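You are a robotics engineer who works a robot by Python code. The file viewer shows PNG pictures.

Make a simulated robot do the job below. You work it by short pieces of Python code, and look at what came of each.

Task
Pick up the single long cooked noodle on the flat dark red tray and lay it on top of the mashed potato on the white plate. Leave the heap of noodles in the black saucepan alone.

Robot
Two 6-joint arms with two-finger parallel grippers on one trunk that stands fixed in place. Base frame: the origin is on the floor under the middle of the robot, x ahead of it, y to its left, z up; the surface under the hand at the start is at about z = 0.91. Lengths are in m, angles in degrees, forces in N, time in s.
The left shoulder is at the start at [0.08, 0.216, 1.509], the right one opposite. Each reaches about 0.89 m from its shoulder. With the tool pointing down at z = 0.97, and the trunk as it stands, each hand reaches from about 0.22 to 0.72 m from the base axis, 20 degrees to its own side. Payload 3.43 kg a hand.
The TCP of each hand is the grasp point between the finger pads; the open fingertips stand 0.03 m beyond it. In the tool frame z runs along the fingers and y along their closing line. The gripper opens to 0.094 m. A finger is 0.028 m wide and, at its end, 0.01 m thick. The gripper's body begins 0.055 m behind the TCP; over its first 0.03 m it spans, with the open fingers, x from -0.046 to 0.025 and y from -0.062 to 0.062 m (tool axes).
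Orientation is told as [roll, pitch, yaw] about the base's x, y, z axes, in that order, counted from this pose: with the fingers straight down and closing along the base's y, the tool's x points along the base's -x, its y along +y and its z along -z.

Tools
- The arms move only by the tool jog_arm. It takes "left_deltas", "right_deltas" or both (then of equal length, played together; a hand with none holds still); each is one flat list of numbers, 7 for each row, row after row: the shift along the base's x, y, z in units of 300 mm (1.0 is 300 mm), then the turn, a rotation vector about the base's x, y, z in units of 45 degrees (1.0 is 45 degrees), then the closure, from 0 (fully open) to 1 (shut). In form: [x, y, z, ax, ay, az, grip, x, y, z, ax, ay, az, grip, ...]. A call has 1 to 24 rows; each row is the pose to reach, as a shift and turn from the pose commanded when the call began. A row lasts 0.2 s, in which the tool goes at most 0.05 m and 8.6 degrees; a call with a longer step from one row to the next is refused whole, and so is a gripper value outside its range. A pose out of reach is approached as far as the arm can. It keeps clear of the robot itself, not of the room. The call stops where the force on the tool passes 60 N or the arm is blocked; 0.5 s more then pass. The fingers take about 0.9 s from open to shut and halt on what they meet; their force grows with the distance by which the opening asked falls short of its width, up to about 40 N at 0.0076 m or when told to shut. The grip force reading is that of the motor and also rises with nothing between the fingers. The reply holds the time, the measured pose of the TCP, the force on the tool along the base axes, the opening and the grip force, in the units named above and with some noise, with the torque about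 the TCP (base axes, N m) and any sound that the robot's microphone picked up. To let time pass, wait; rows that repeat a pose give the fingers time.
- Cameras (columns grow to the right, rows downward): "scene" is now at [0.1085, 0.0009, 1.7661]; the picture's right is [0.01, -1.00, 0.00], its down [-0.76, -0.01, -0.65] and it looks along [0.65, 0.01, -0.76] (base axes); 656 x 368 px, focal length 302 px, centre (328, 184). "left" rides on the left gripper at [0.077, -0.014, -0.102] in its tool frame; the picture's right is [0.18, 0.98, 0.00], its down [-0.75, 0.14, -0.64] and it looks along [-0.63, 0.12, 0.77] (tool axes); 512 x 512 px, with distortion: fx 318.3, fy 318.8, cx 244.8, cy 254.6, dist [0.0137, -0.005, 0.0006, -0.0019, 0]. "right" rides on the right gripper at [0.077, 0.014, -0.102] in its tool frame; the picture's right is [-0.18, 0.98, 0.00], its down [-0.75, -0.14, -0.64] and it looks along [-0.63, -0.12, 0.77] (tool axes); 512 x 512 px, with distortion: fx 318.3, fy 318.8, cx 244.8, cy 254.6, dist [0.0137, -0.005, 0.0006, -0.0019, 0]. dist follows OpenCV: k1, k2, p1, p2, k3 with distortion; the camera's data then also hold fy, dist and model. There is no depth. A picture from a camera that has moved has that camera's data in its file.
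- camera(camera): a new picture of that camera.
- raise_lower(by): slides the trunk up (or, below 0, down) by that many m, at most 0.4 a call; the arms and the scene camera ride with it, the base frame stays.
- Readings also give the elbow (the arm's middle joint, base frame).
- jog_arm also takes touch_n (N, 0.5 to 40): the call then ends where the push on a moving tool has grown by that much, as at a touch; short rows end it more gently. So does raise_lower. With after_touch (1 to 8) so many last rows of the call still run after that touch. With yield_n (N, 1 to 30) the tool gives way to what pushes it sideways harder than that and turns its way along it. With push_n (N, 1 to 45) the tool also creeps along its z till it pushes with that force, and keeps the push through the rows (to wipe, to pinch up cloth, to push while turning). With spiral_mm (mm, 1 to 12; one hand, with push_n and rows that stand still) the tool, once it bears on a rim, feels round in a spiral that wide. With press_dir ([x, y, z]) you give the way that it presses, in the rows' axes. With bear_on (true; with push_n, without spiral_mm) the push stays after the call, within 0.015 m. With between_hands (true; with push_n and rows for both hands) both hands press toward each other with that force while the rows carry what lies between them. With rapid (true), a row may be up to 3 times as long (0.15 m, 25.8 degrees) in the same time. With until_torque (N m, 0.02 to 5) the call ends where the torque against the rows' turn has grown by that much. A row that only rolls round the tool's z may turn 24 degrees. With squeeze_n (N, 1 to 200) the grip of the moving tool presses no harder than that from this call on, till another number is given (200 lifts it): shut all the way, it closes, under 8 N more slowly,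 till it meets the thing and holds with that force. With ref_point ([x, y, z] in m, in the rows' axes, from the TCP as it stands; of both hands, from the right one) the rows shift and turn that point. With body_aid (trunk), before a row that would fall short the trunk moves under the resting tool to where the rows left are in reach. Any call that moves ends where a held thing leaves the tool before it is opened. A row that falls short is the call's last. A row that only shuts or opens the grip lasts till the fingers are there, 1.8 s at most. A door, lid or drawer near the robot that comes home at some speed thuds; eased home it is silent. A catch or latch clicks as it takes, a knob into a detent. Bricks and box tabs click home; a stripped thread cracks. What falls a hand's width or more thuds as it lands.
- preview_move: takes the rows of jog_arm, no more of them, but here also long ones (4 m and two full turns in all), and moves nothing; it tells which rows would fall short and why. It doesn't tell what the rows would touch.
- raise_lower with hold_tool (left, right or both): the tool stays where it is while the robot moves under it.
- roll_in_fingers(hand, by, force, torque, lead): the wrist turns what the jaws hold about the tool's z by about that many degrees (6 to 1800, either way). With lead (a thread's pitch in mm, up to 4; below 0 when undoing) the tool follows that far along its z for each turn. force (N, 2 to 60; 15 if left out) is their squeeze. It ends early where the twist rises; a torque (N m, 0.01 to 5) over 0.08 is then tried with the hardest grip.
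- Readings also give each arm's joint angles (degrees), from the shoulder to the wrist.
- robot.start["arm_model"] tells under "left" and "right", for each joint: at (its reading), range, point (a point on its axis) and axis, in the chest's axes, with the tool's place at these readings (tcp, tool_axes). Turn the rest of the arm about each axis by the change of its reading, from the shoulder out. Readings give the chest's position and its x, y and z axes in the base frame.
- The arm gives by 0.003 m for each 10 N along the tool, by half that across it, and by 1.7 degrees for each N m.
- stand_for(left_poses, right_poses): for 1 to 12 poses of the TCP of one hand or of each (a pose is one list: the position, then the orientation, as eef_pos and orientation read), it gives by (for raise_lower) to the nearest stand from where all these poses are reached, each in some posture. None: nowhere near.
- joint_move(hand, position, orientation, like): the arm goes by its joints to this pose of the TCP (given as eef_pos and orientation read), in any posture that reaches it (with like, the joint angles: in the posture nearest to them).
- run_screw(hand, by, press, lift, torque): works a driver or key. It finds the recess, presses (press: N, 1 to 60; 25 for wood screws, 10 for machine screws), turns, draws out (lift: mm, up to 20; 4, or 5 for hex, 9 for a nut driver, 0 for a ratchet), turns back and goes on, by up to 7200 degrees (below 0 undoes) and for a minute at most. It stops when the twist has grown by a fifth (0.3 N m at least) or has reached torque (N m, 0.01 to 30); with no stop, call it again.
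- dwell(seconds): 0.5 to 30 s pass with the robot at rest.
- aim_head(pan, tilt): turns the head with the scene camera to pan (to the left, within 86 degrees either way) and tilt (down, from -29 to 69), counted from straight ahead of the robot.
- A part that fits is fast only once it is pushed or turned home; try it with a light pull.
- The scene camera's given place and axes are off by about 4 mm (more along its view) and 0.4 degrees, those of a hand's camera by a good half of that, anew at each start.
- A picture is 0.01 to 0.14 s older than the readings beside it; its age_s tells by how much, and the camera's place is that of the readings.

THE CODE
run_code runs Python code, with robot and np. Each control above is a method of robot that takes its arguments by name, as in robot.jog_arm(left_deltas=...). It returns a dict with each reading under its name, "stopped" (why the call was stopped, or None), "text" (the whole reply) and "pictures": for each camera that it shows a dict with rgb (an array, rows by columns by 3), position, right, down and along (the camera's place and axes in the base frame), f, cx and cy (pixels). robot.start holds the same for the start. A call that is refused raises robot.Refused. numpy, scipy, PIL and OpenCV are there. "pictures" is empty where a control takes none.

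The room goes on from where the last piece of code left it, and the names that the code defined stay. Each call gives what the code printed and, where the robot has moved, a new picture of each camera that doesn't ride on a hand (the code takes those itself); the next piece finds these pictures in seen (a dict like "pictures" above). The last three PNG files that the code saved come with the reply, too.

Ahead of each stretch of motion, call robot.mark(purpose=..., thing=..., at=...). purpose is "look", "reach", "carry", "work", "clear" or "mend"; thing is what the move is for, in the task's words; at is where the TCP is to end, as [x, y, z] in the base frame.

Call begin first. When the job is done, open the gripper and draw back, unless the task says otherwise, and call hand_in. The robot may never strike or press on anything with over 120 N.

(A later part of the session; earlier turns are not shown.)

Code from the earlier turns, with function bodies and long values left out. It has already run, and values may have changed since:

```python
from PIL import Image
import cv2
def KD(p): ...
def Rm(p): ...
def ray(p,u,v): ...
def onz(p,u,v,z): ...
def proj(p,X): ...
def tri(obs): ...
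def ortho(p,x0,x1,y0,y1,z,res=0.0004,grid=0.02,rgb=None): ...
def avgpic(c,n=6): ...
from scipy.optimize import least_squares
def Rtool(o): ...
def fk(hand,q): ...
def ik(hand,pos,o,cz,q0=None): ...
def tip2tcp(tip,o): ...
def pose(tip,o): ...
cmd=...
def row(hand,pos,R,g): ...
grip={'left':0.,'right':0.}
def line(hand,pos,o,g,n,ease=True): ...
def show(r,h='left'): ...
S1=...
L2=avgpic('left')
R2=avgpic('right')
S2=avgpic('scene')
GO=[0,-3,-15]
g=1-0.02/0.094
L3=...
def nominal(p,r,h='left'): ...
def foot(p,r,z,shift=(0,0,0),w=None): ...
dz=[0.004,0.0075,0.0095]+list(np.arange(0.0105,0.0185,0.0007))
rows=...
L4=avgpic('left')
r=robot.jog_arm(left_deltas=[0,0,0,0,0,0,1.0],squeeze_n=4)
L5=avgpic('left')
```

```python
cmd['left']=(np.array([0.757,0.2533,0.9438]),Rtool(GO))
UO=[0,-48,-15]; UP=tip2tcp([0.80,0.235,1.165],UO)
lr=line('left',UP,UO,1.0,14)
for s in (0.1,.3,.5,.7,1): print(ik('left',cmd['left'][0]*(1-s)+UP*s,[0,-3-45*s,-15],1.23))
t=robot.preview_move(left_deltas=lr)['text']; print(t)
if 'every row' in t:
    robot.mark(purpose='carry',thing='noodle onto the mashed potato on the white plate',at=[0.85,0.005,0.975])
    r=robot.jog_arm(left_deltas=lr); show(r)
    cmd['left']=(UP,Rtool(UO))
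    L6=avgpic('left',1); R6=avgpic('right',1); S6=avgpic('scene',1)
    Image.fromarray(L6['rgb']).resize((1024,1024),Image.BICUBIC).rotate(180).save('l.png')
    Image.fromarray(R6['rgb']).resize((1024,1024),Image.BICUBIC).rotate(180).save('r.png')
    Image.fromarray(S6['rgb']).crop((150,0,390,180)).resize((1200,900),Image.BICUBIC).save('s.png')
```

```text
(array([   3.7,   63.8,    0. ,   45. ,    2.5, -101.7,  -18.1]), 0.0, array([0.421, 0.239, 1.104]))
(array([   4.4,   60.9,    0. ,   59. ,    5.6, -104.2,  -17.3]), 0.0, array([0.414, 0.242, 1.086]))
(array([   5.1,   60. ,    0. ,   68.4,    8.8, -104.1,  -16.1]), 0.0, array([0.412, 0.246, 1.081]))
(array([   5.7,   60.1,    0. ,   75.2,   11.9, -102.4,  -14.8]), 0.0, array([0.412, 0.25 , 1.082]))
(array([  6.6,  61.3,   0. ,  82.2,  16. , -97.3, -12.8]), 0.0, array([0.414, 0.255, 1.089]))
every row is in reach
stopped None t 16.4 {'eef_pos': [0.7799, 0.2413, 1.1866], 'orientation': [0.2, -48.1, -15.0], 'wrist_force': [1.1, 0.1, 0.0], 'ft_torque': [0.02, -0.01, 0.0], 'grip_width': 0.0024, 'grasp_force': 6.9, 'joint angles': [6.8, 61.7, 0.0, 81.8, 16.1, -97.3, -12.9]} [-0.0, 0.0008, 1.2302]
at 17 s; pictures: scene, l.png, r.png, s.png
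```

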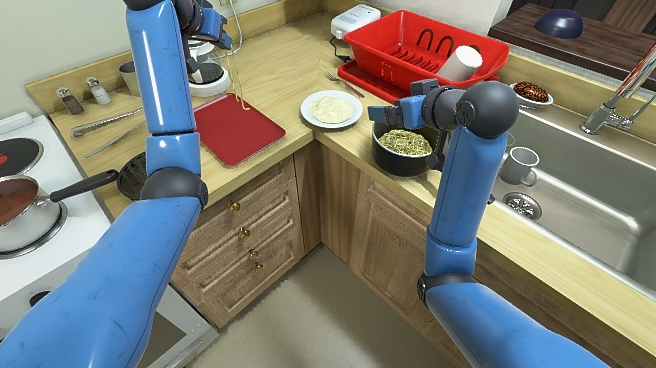

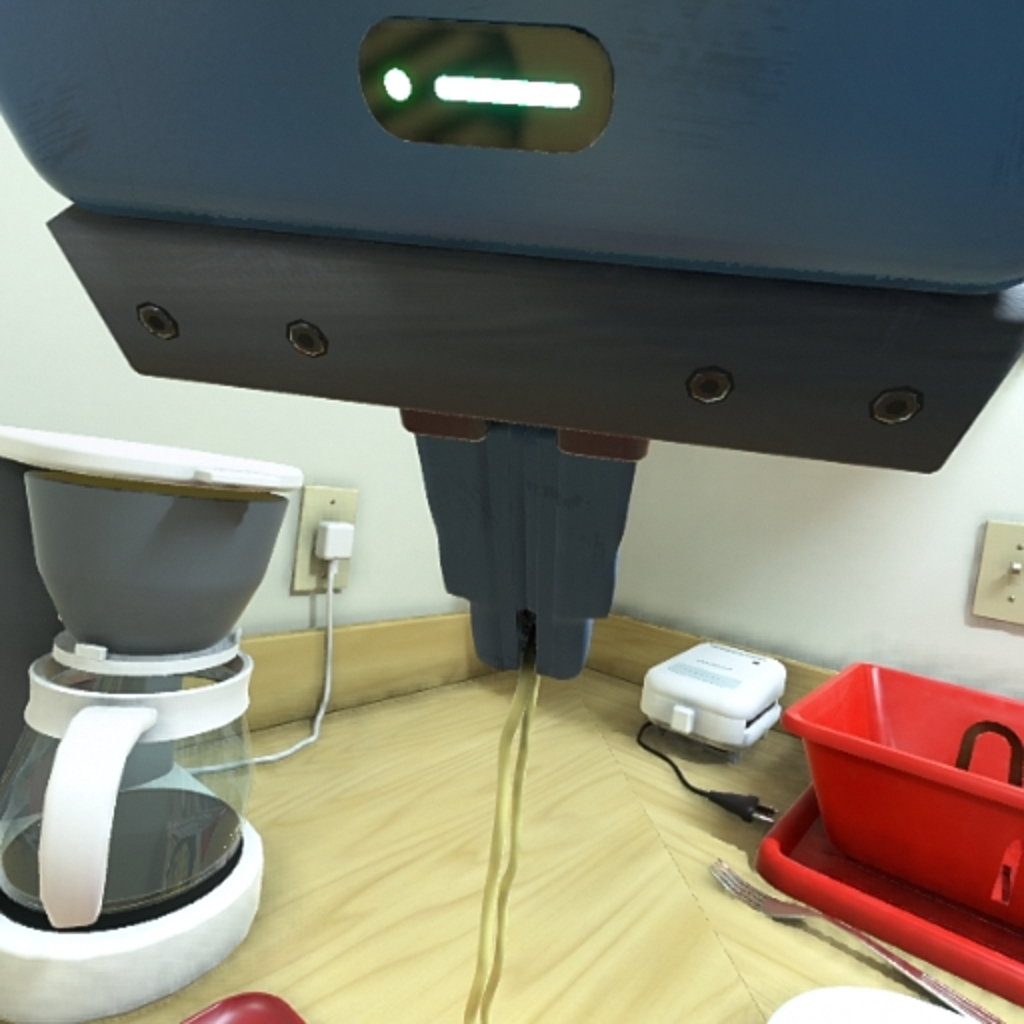

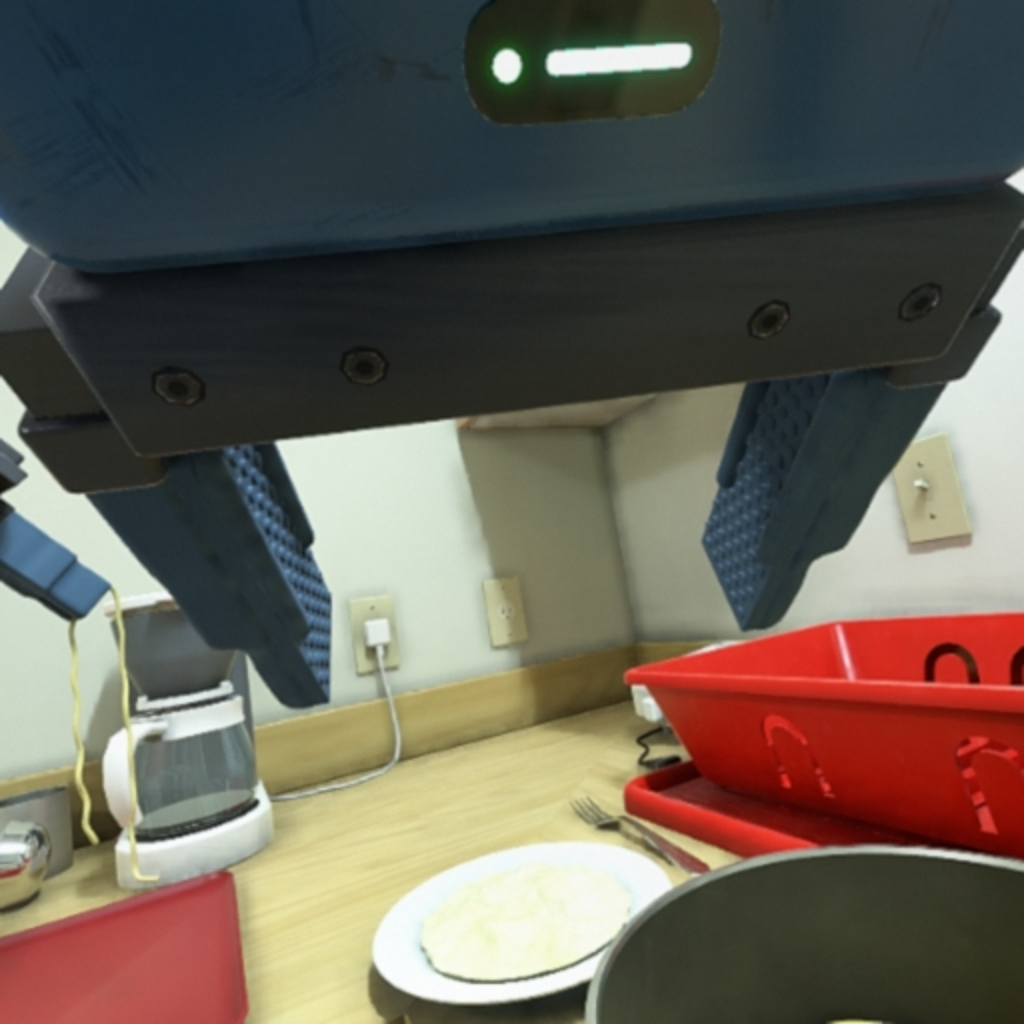

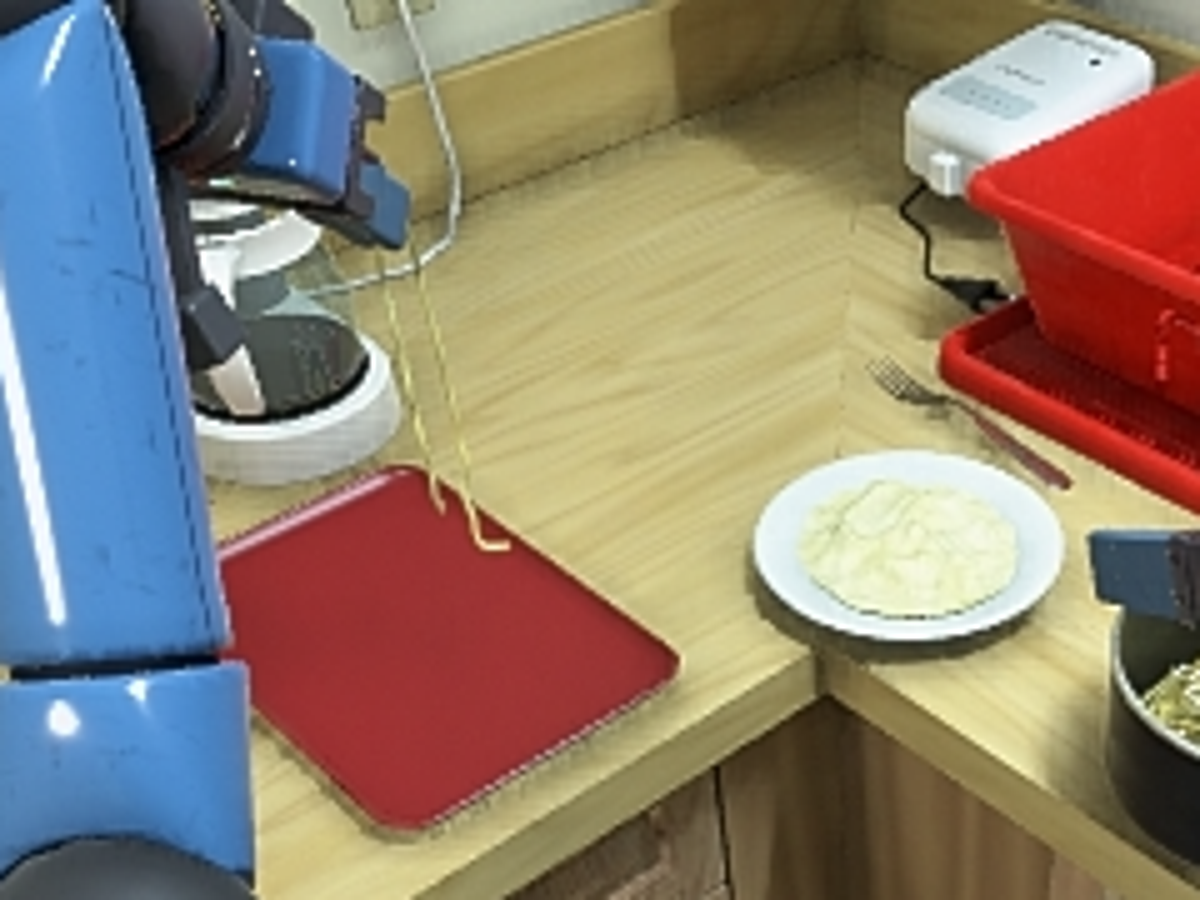

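```python
def rr_(u,v): return (511.5-u/2,511.5-v/2)
def ss_(u,v): return (150+u/5-.5,v/5-.5)
Rt=Rtool(r['left_orientation']); pt=np.array(r['left_eef_pos']); tipc=pt+0.03*Rt[:,2]; print('tip',tipc)
for n,a,b in (('short end',(96,842),(443,512)),('long bend',(138,877),(481,546)),('long end',(157,878),(509,545)),('short top',(72,622),(379,250))):
    X,e=tri([(R6,)+rr_(*a),(S6,)+ss_(*b)]); print(n,X.round(4),(X-tipc).round(4),np.round(e,4))
# plate rim fit from ortho edge points
def opix(p,c,rw,z=0.93): return proj(p,[1.01-rw*0.0004,0.12-c*0.0004,z])[0]
E=[(S1,[(62,300),(540,300),(300,62),(300,540)]),(S2,[(62,300),(542,295),(300,55),(300,543)]),(L2,[(82,320),(320,68),(160,500),(150,150)]),(R2,[(63,280),(310,38),(315,537),(130,450)])]
def res(x):
    out=[]
    for p,pts in E:
        for c,rw in pts:
            X=onz(p,*opix(p,c,rw),x[2]); out.append(np.hypot(X[0]-x[0],X[1]-x[1])-x[3])
    return out
s=least_squares(res,[0.886,0,0.932,0.095]); print(s.x.round(4),np.round(s.fun,4))
```

```text
tip [0.80149546 0.23562193 1.16656515]
short end [0.8037 0.2508 1.0107] [ 0.0022  0.0152 -0.1559] [0.0033 0.0033]
long bend [0.8202 0.2394 0.9795] [ 0.0187  0.0038 -0.1871] [0.0054 0.0054]
long end [0.8217 0.2242 0.9784] [ 0.0202 -0.0114 -0.1881] [0.0048 0.0048]
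short top [0.7958 0.2464 1.1554] [-0.0057  0.0108 -0.0112] [0.0008 0.0008]
[ 0.8851 -0.0026  0.9334  0.095 ] [ 0.0025 -0.0019  0.0016 -0.0011  0.0023 -0.0014  0.0028  0.0014 -0.0013
 -0.0041  0.0056 -0.0061 -0.0021  0.0059  0.0006 -0.0047]
at 17 s; pictures: none, as the robot has not moved
```

```python
C=np.array([0.881,-0.001])
th0=np.radians(-25); tip0=np.r_[C+0.022*np.array([np.cos(th0),np.sin(th0)]),1.136]
CO=[0,-56,-15]; CP=tip2tcp(tip0,CO); print(CP,ik('left',CP,CO,1.23))
n=13; lr=[]
for i in range(1,n+1):
    s=i/n; s=3*s*s-2*s**3
    p=UP+(CP-UP)*np.array([s,s,s*s])
    lr+=row('left',p,Rtool([0,-48-8*s,-15]),1.0)
t=robot.preview_move(left_deltas=lr)['text']; print(t)
def pics(n=1):
    L=avgpic('left',n); R=avgpic('right',n); S=avgpic('scene',n)
    Image.fromarray(L['rgb']).resize((1024,1024),Image.BICUBIC).rotate(180).save('l.png')
    Image.fromarray(R['rgb']).resize((1024,1024),Image.BICUBIC).rotate(180).save('r.png')
    Image.fromarray(S['rgb']).crop((220,0,460,180)).resize((1200,900),Image.BICUBIC).save('s.png')
    return L,R,S
if 'every row' in t:
    robot.mark(purpose='carry',thing='noodle onto the mashed potato on the white plate',at=[float(v) for v in CP])
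    r=robot.jog_arm(left_deltas=lr); show(r)
    cmd['left']=(CP,Rtool(CO))
    L7,R7,S7=pics()
```

```text
[ 0.87691511 -0.00386048  1.15277579] (array([-15.6,  72.4,   0. ,  44.7,  -0.5, -61.1,   0.6]), 0.0, array([0.424, 0.121, 1.156]))
every row is in reach
stopped None t 22.3 {'eef_pos': [0.8775, -0.0017, 1.1518], 'orientation': [0.2, -56.1, -15.0], 'wrist_force': [0.0, -0.5, -0.1], 'ft_torque': [-0.03, -0.01, 0.01], 'grip_width': 0.0024, 'grasp_force': 7.0, 'joint angles': [-15.4, 72.5, 0.0, 44.5, -0.6, -60.8, 0.5]} [-0.0, 0.001, 1.2302]
at 23 s; pictures: scene, l.png, r.png, s.png
```

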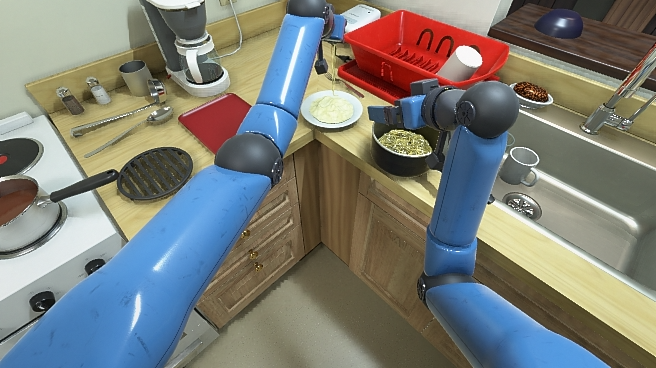

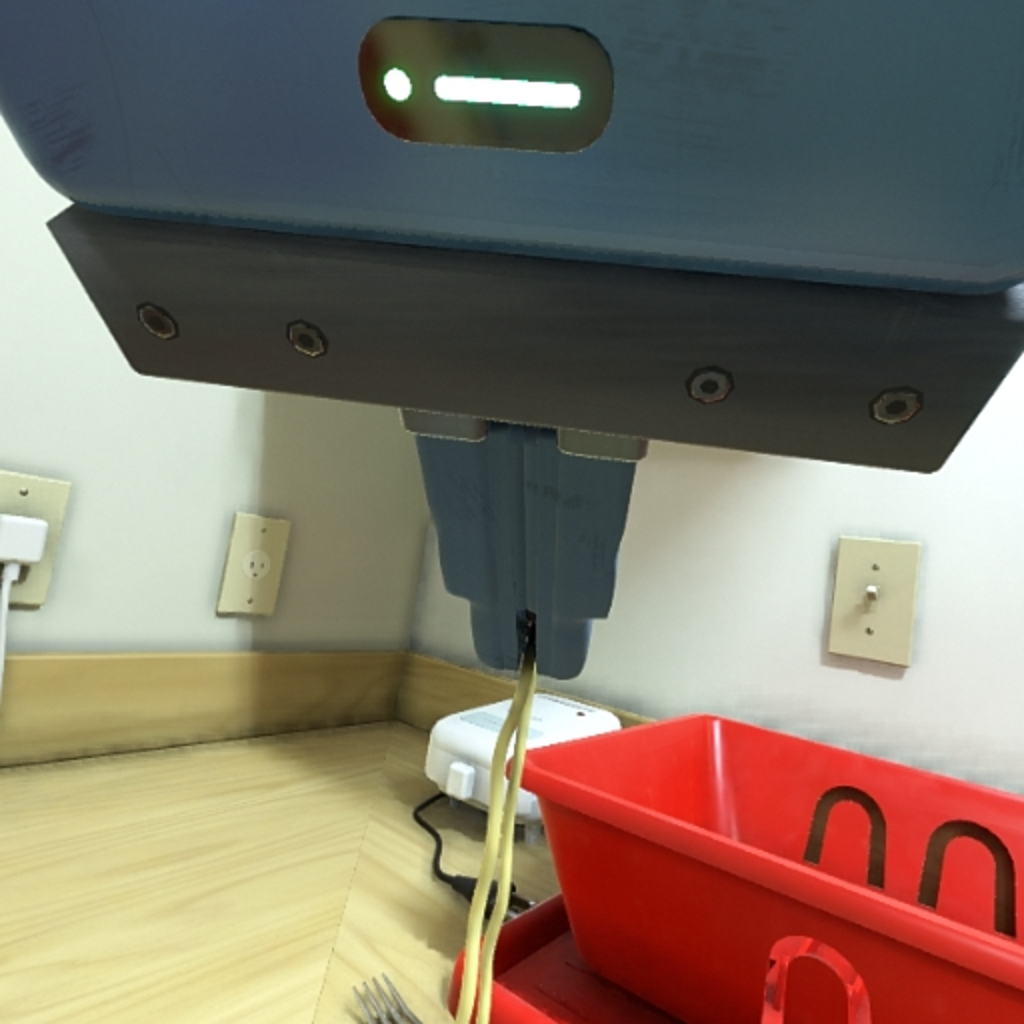

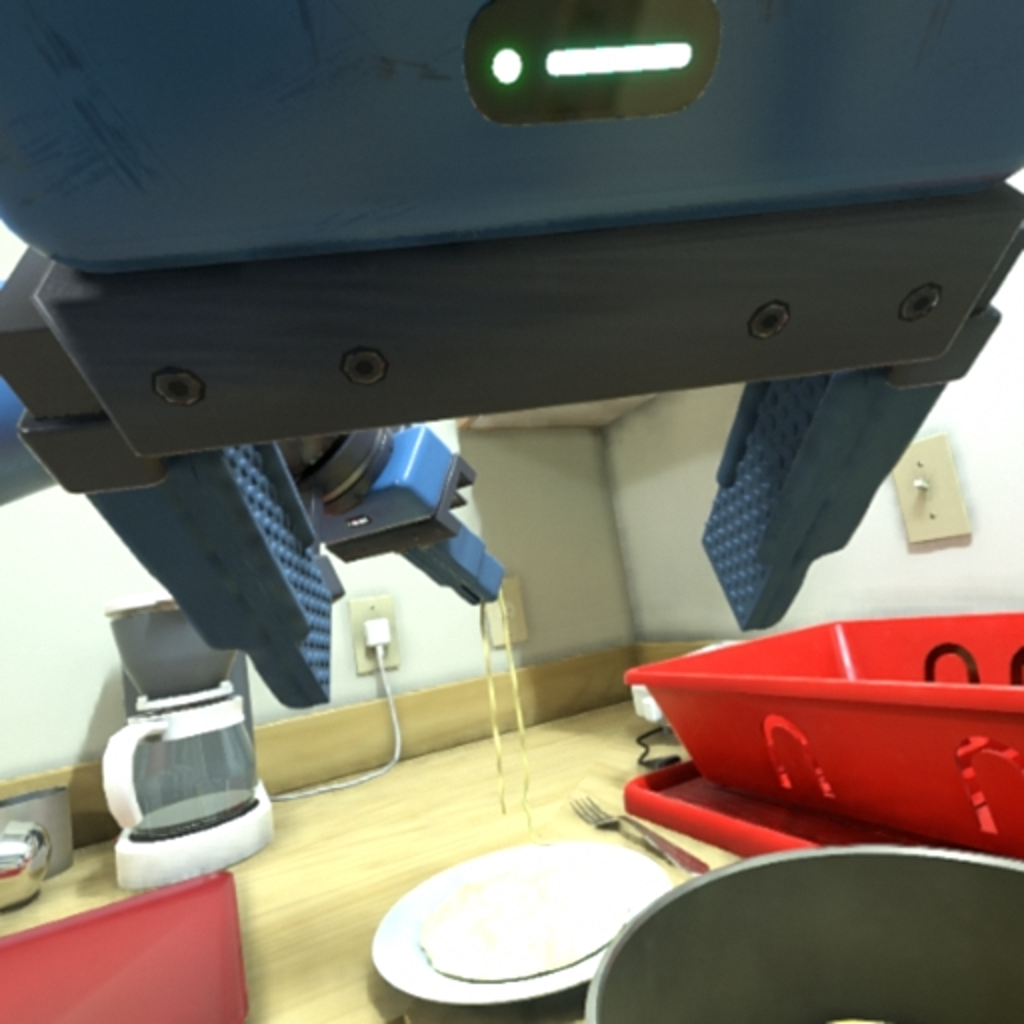

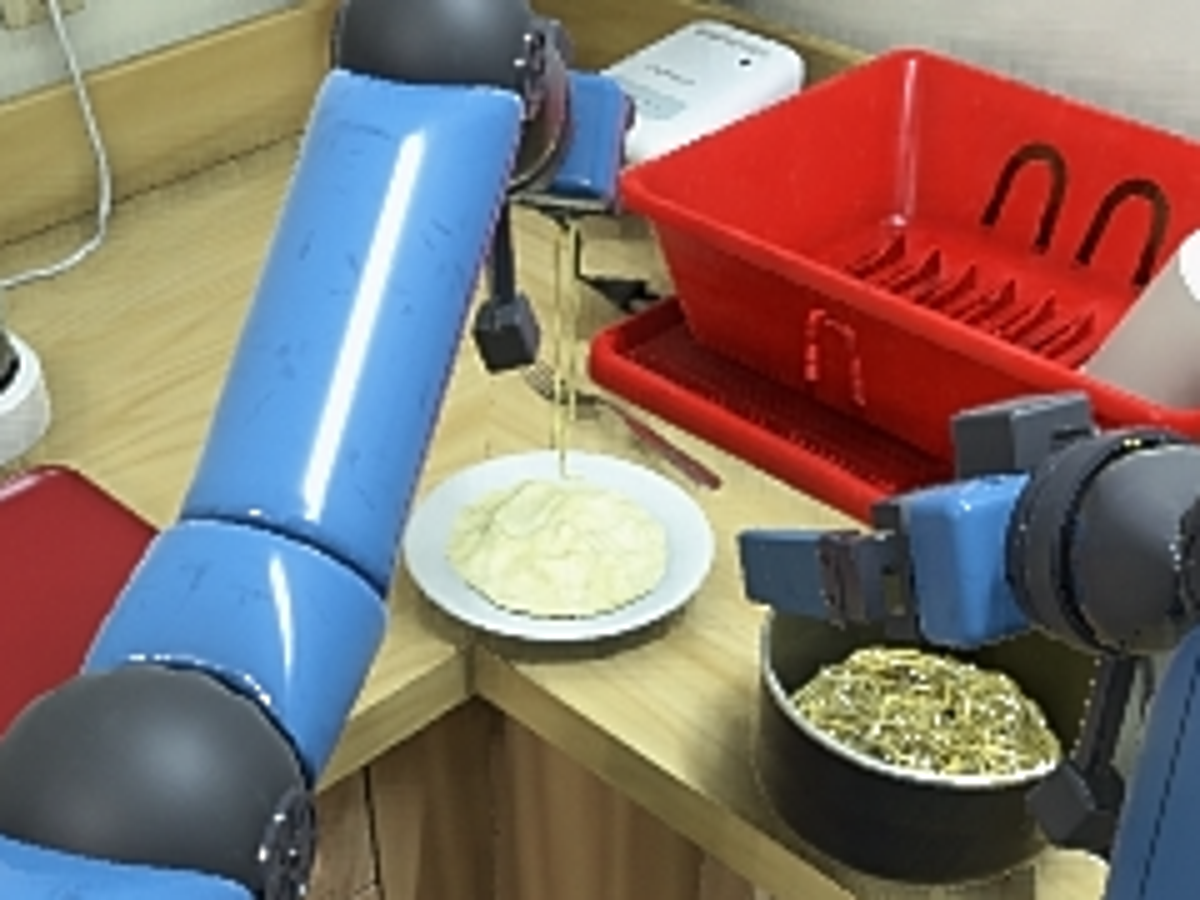

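```python
def s2_(u,v): return (220+u/5-.5,v/5-.5)
print(tri([(R7,)+rr_(532,840),(S7,)+s2_(565,477)]), tri([(R7,)+rr_(483,604),(S7,)+s2_(560,222)]))
def hp(p,x,y,z,h=0.018):
    a=ortho(p,x-h,x+h-1e-6,y-h,y+h-1e-6,z,0.001,0)[...,2].astype(float); a=cv2.GaussianBlur(a,(0,0),1.2)-cv2.GaussianBlur(a,(0,0),7); return (a-a.mean())/a.std()
zs=np.arange(0.915,0.96,0.001)
for x in (0.91,0.885,0.86):
    o=[]
    for y in (0.025,0,-0.025):
        c=[(hp(S1,x,y,z)*hp(S2,x,y,z)).mean() for z in zs]; o.append((round(float(zs[np.argmax(c)]),3),round(float(max(c)),2)))
    print(x,o)
n=22; sp=[]; poses=[]
for i in range(1,n+1):
    s=i/n; s=0.75*s+0.25*(3*s*s-2*s**3)
    z=1.136+(0.957-1.136)*s
    a=np.clip((s-0.06)/0.94,0,1); th=th0+np.radians(280)*a; Rr=0.022+0.005*min(1,a*3)
    tilt=56-7*np.clip((s-0.3)/0.4,0,1); o=[0,-tilt,-15]
    p=tip2tcp(np.r_[C+Rr*np.array([np.cos(th),np.sin(th)]),z],o); poses.append((p,o)); sp+=row('left',p,Rtool(o),1.0)
print([ik('left',p,o,1.23)[0][3] for p,o in poses[::3]],poses[-1],ik('left',*poses[-1],1.23))
print(robot.preview_move(left_deltas=sp)['text'])
```

```text
(array([ 0.91798785, -0.0050448 ,  0.95787404]), [np.float64(0.002398103286988737), np.float64(0.0023981032869888046)]) (array([ 0.90024304, -0.00142956,  1.12274129]), [np.float64(0.0028690889240942513), np.float64(0.002869088924094141)])
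0.91 [(0.929, 0.94), (0.93, 0.92), (0.931, 0.89)]
0.885 [(0.931, 0.94), (0.932, 0.95), (0.932, 0.8)]
0.86 [(0.932, 0.94), (0.932, 0.95), (0.932, 0.92)]
[np.float64(44.9), np.float64(45.0), np.float64(50.2), np.float64(56.4), np.float64(60.1), np.float64(58.2), np.float64(51.5), np.float64(40.7)] (array([ 0.85214208, -0.02122   ,  0.97668177]), [0, np.float64(-49.0), -15]) (array([-17.6,  60.6,   0. ,  40.7,  -2.5, -52.4,   3.2]), 0.0, array([0.399, 0.115, 1.085]))
every row is in reach
at 25 s; pictures: scene
```

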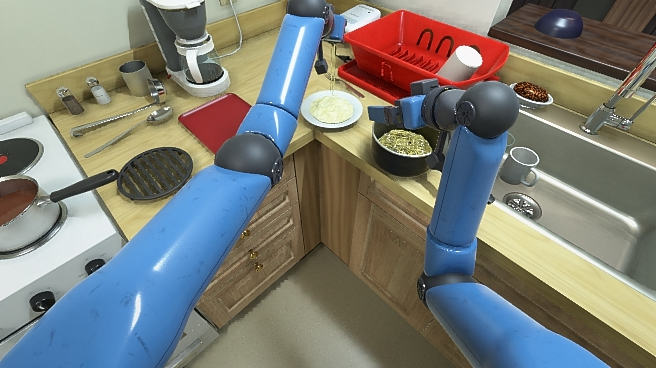

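```python
robot.mark(purpose='carry',thing='noodle onto the mashed potato on the white plate',at=[float(v) for v in poses[-1][0]])
r=robot.jog_arm(left_deltas=sp); show(r)
cmd['left']=(poses[-1][0],Rtool(poses[-1][1]))
L8,R8,S8=pics(3)
```

```text
stopped None t 30.0 {'eef_pos': [0.8522, -0.0214, 0.9783], 'orientation': [0.0, -48.9, -14.9], 'wrist_force': [0.0, 1.0, -0.2], 'ft_torque': [0.0, 0.0, 0.03], 'grip_width': 0.0025, 'grasp_force': 6.9, 'joint angles': [-17.5, 60.5, 0.0, 41.6, -2.4, -53.2, 3.1]} [0.0001, 0.0008, 1.2302]
at 30 s; pictures: scene, l.png, r.png, s.png
```

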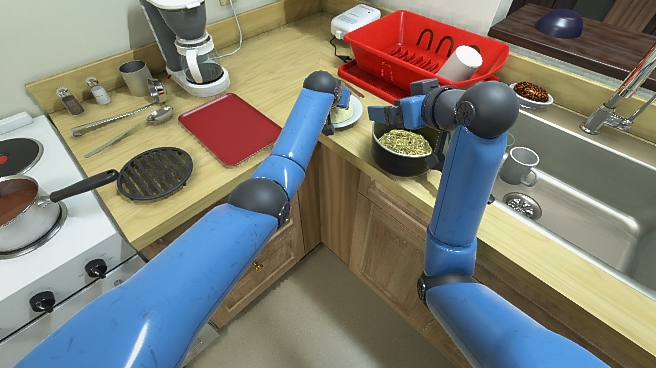

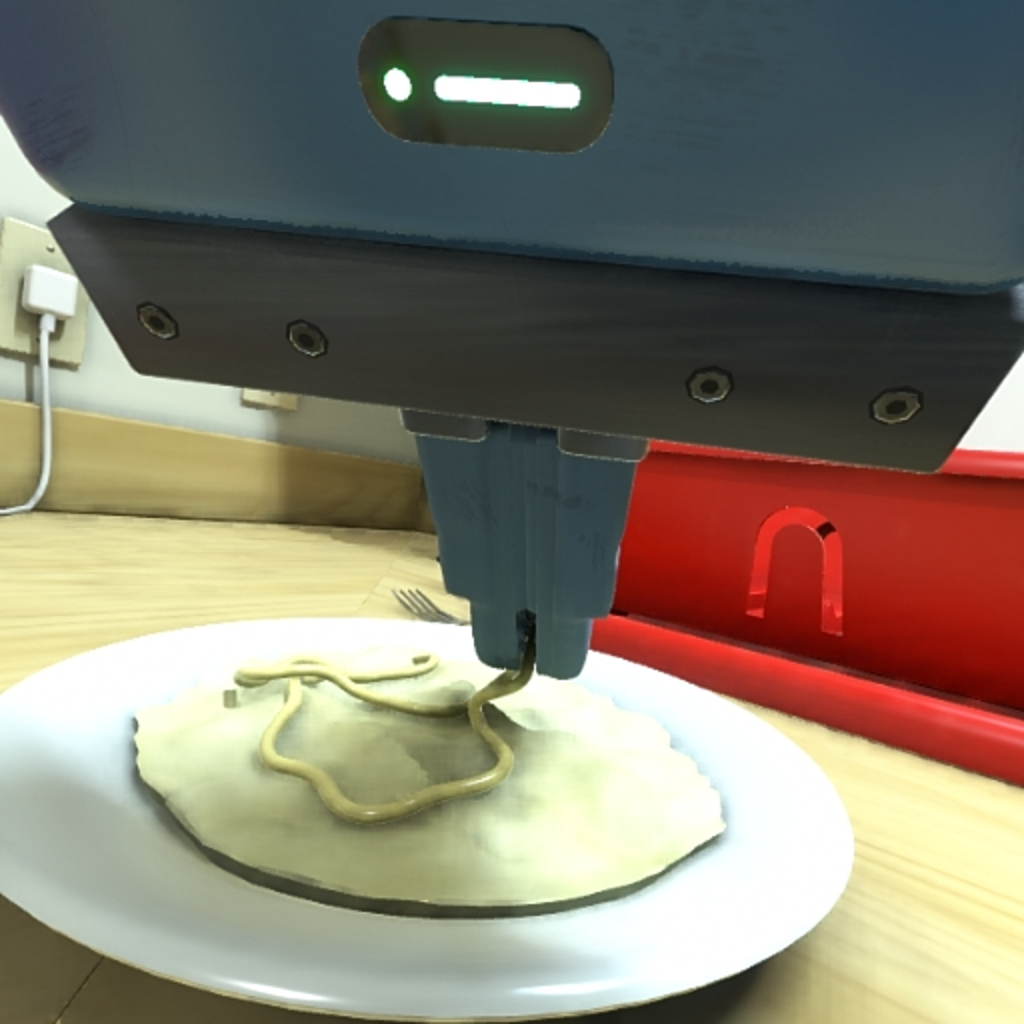

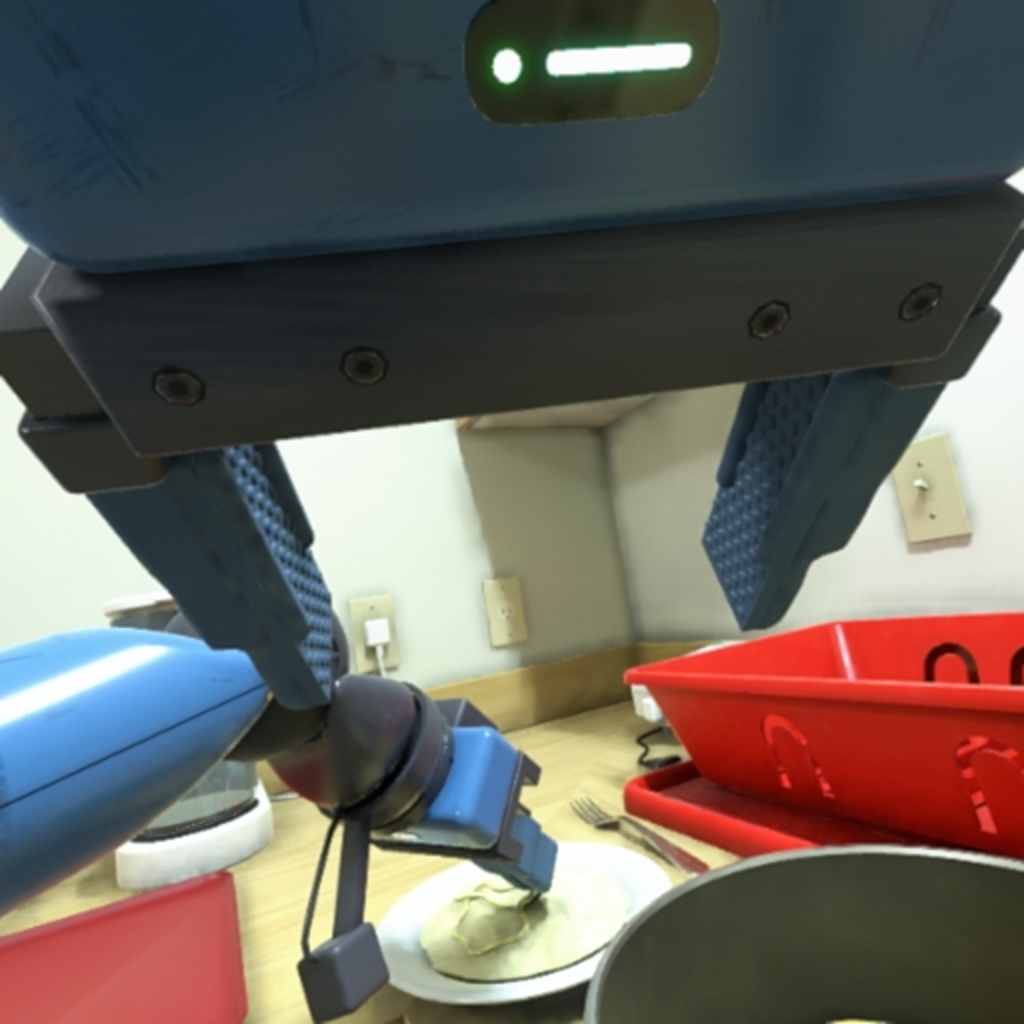

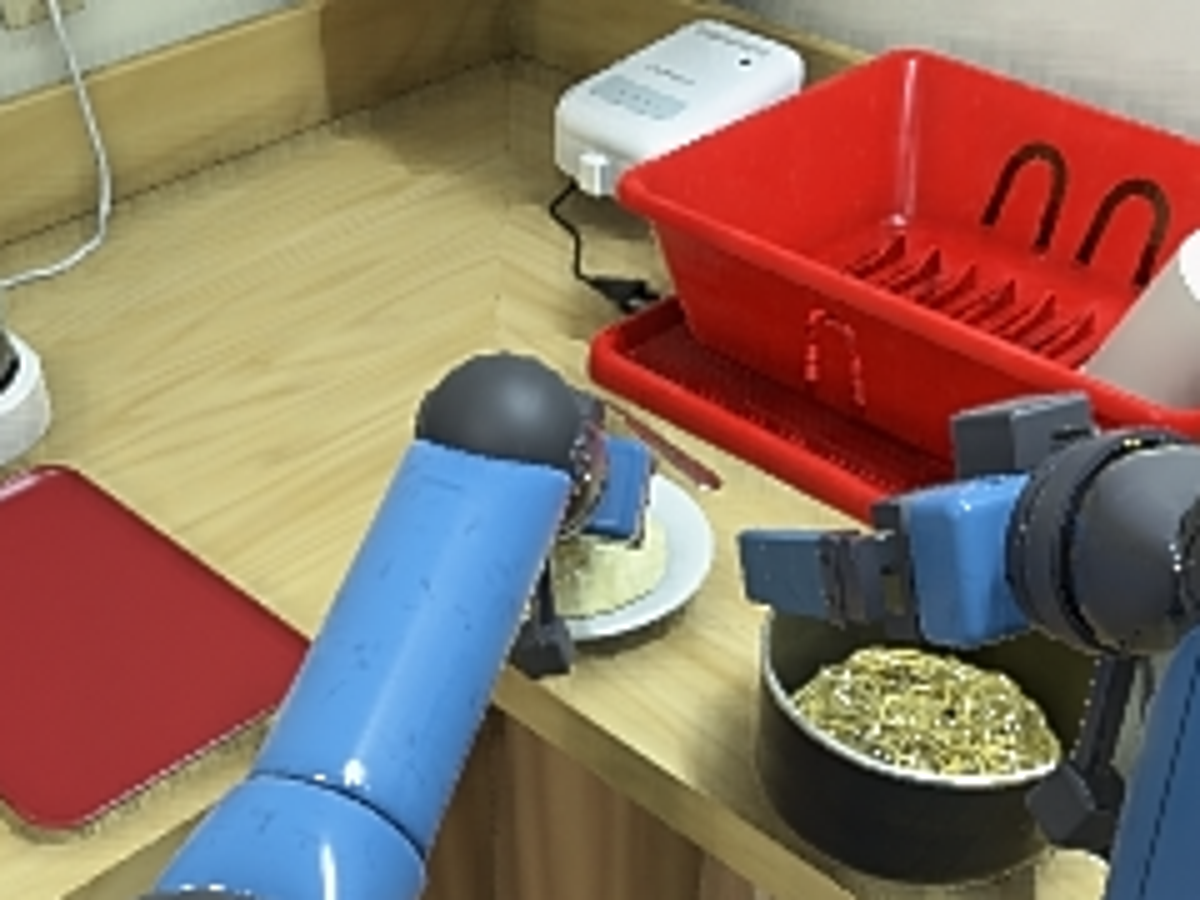

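```python
Image.fromarray(np.hstack([ortho(p,0.78,1.0,-0.11,0.11,0.935,0.0003) for p in (nominal(L8,r),R8)])).save('o.png')
```

```text
at 30 s; pictures: o.png
```

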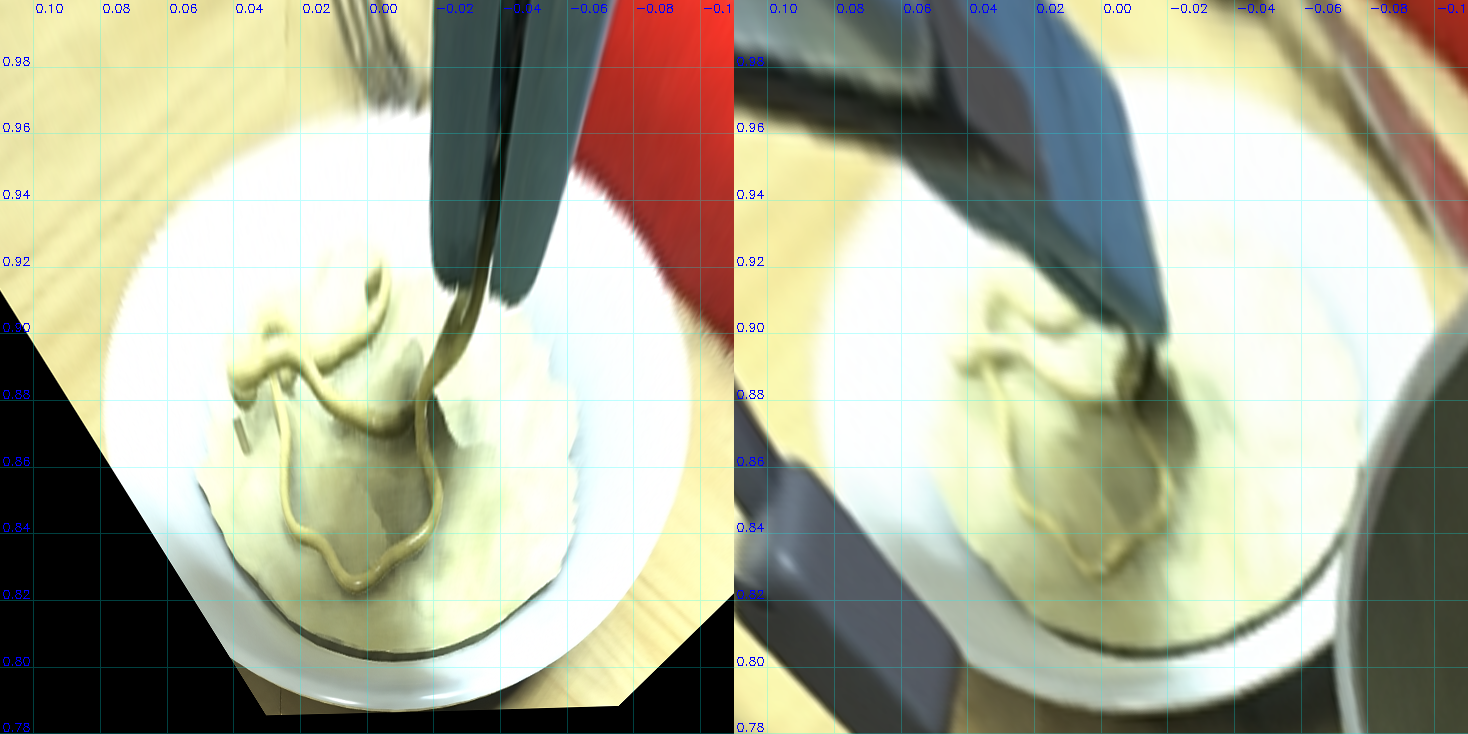

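```python
p0=cmd['left'][0]; o=poses[-1][1]
p1=p0+np.array([0,-0.003,-0.005])
EO=[0,-30,-12]; EP=np.array([0.775,0.035,1.10])
robot.mark(purpose='clear',thing='noodle on the mashed potato',at=[float(v) for v in EP])
rows=row('left',(p0+p1)/2,Rtool(o),1.0)+row('left',p1,Rtool(o),1.0)+row('left',p1,Rtool(o),0.6)
r=robot.jog_arm(left_deltas=rows); show(r)
cmd['left']=(p1,Rtool(o)); grip['left']=0.6
L9=avgpic('left',2); Image.fromarray(L9['rgb']).resize((1024,1024),Image.BICUBIC).rotate(180).save('l.png')
```

```text
stopped None t 31.1 {'eef_pos': [0.8507, -0.0233, 0.973], 'orientation': [0.0, -48.9, -14.9], 'wrist_force': [0.9, -0.1, 0.1], 'ft_torque': [0.03, 0.01, 0.0], 'grip_width': 0.0376, 'grasp_force': 0.1, 'joint angles': [-17.7, 60.8, 0.0, 39.8, -2.7, -51.8, 3.5]} [-0.0, 0.0009, 1.2302]
at 31 s; pictures: scene, l.png
```

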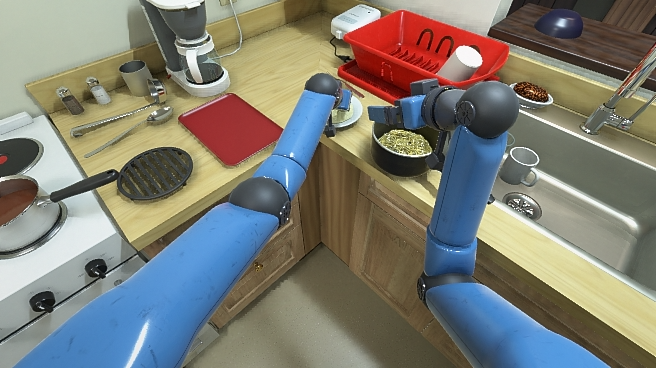

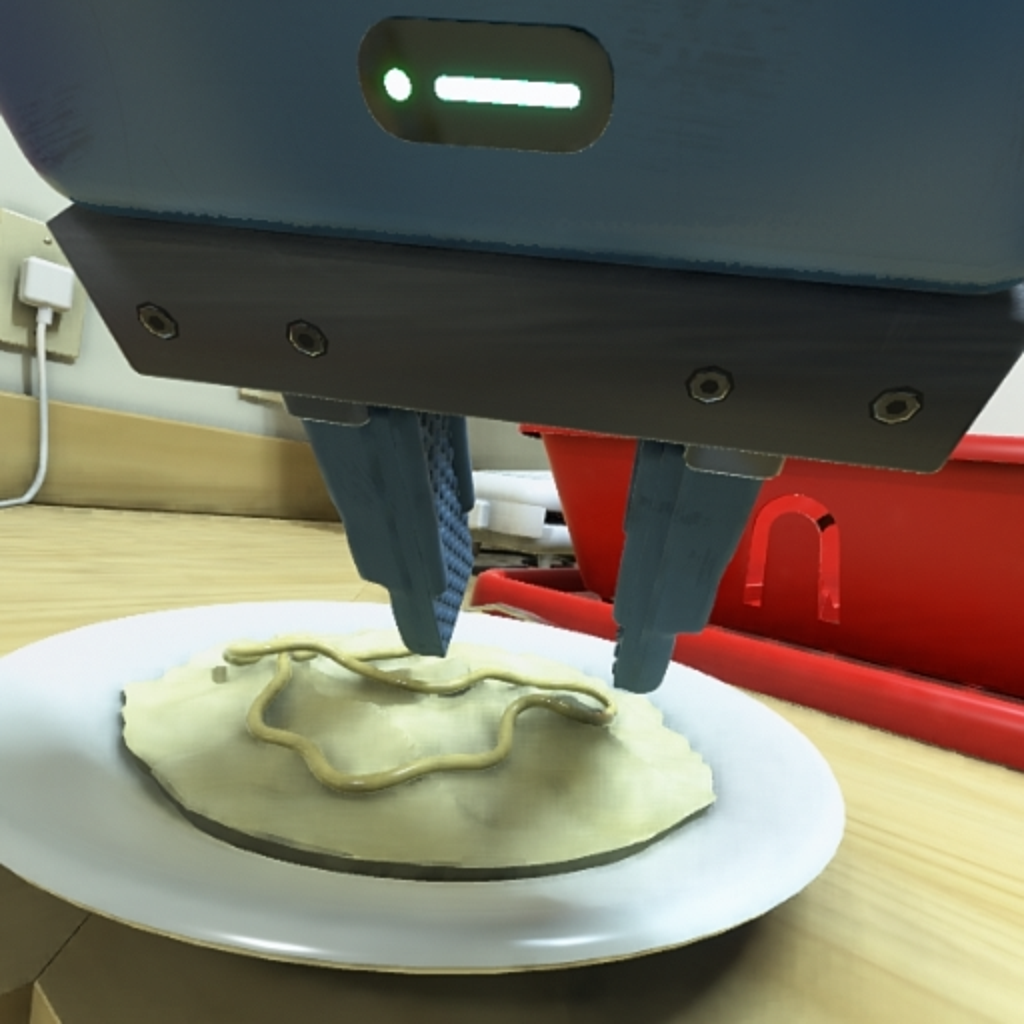

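```python
EO=[0,-35,-15]; EP=np.array([0.765,0.045,1.10]); print(ik('left',EP,EO,1.23))
lr=line('left',EP,EO,0.0,7)
t=robot.preview_move(left_deltas=lr)['text']; print(t)
if 'every row' in t:
    robot.mark(purpose='clear',thing='noodle on the mashed potato',at=[float(v) for v in EP])
    r=robot.jog_arm(left_deltas=lr); show(r); show(r,'right')
    La=avgpic('left',3); Sa=avgpic('scene',3)
    Image.fromarray(La['rgb']).resize((1024,1024),Image.BICUBIC).rotate(180).save('l.png')
    a=ortho(nominal(La,r),0.78,1.0,-0.11,0.11,0.932,0.0003); Image.fromarray((255*(a/255.)**2.5).astype(np.uint8)).save('o.png')
    Image.fromarray(np.vstack([S2['rgb'][:230],Sa['rgb'][:230]])).resize((1312,920),Image.BICUBIC).save('s.png')
```

```text
(array([-13.9,  59.4,   0. ,  73.7,   0.7, -98.1,  -0.8]), 0.0, array([0.402, 0.137, 1.078]))
every row is in reach
stopped None t 33.0 {'eef_pos': [0.7644, 0.0481, 1.1014], 'orientation': [0.1, -35.2, -15.2], 'wrist_force': [0.5, 0.0, -0.5], 'ft_torque': [-0.01, 0.0, 0.02], 'grip_width': 0.0939, 'grasp_force': 0.1, 'joint angles': [-13.6, 59.4, 0.0, 74.2, 0.7, -98.3, -1.1]} [-0.0001, 0.0008, 1.2302]
stopped None t 33.0 {'eef_pos': [0.6038, -0.1395, 1.1334], 'orientation': [0.3, -58.3, 23.6], 'wrist_force': [-0.3, 0.8, -0.6], 'ft_torque': [0.03, 0.0, -0.01], 'grip_width': 0.0941, 'grasp_force': 0.1, 'joint angles': [-0.8, 34.2, 0.0, 128.4, 20.3, -105.7, -6.9]} [-0.0001, 0.0008, 1.2302]
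at 33 s; pictures: scene, l.png, o.png, s.png
```

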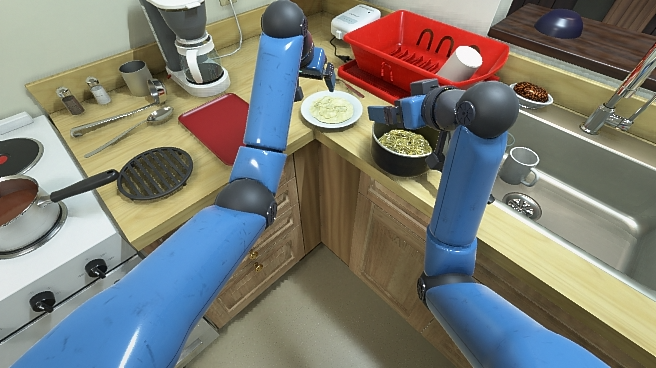

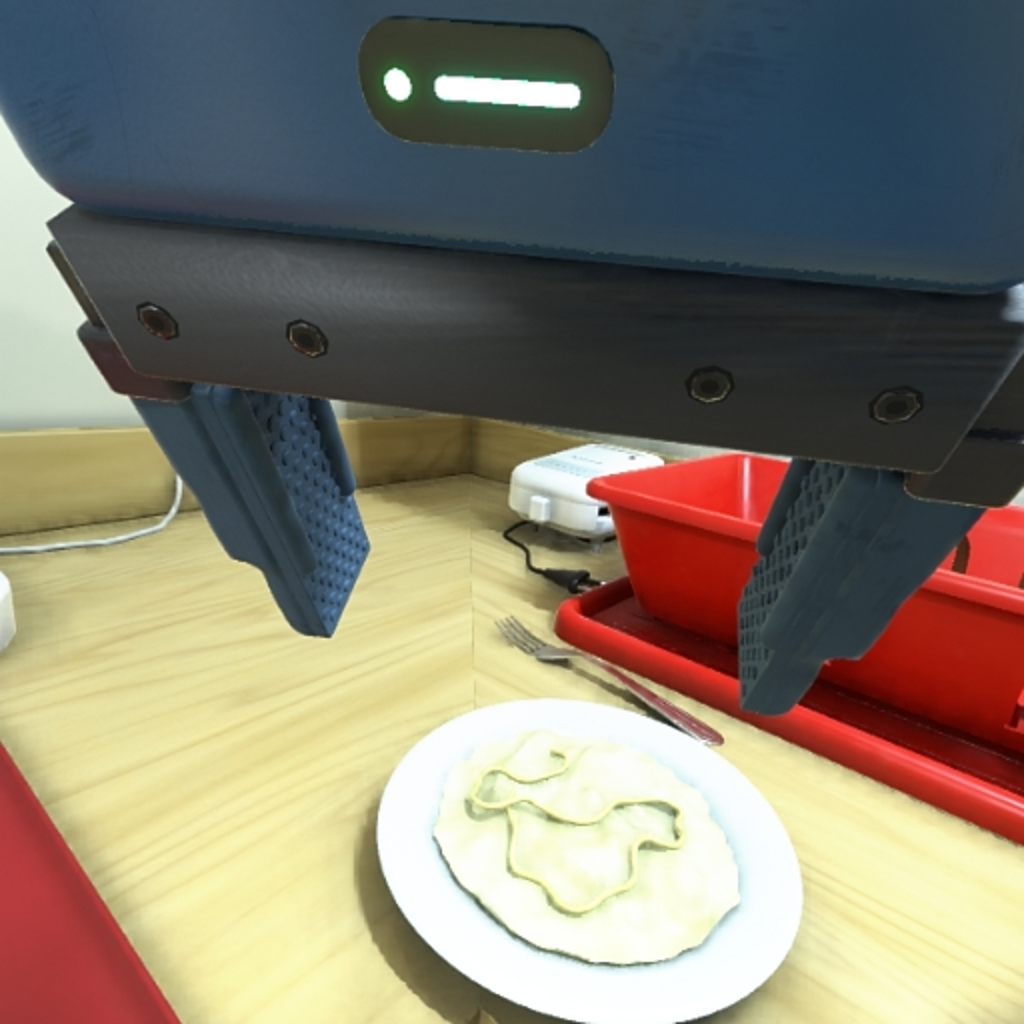

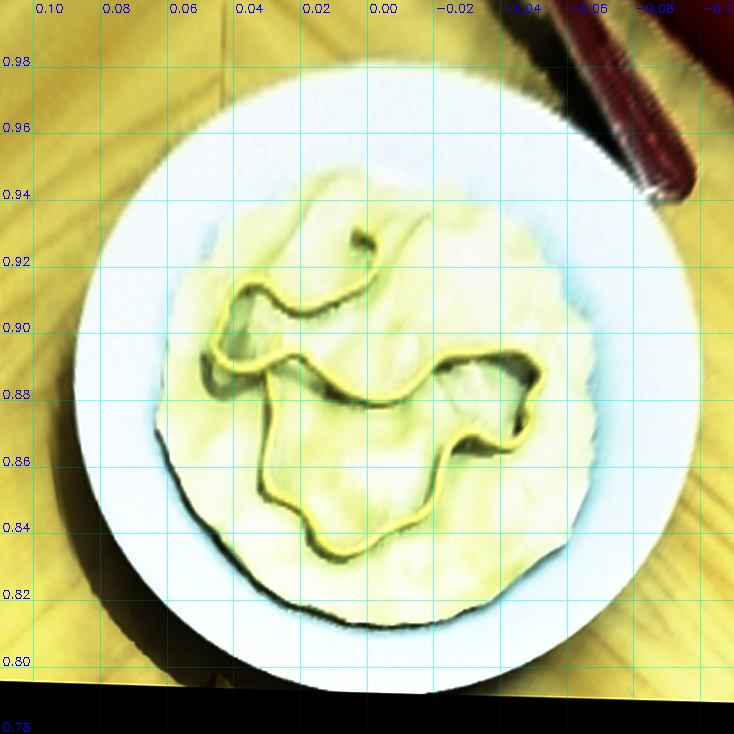

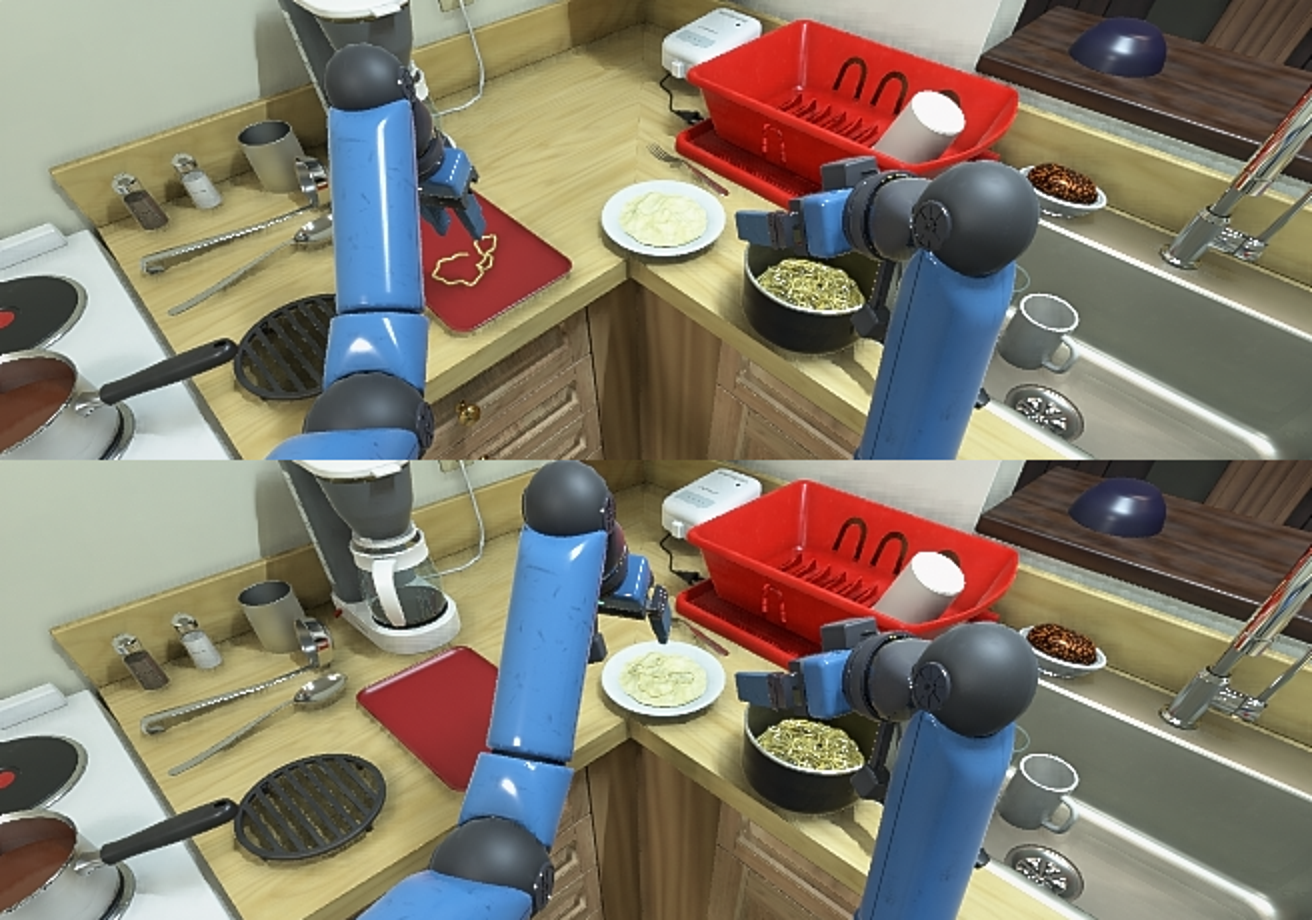

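Request:
hand_in()

```text
Handed in.
```

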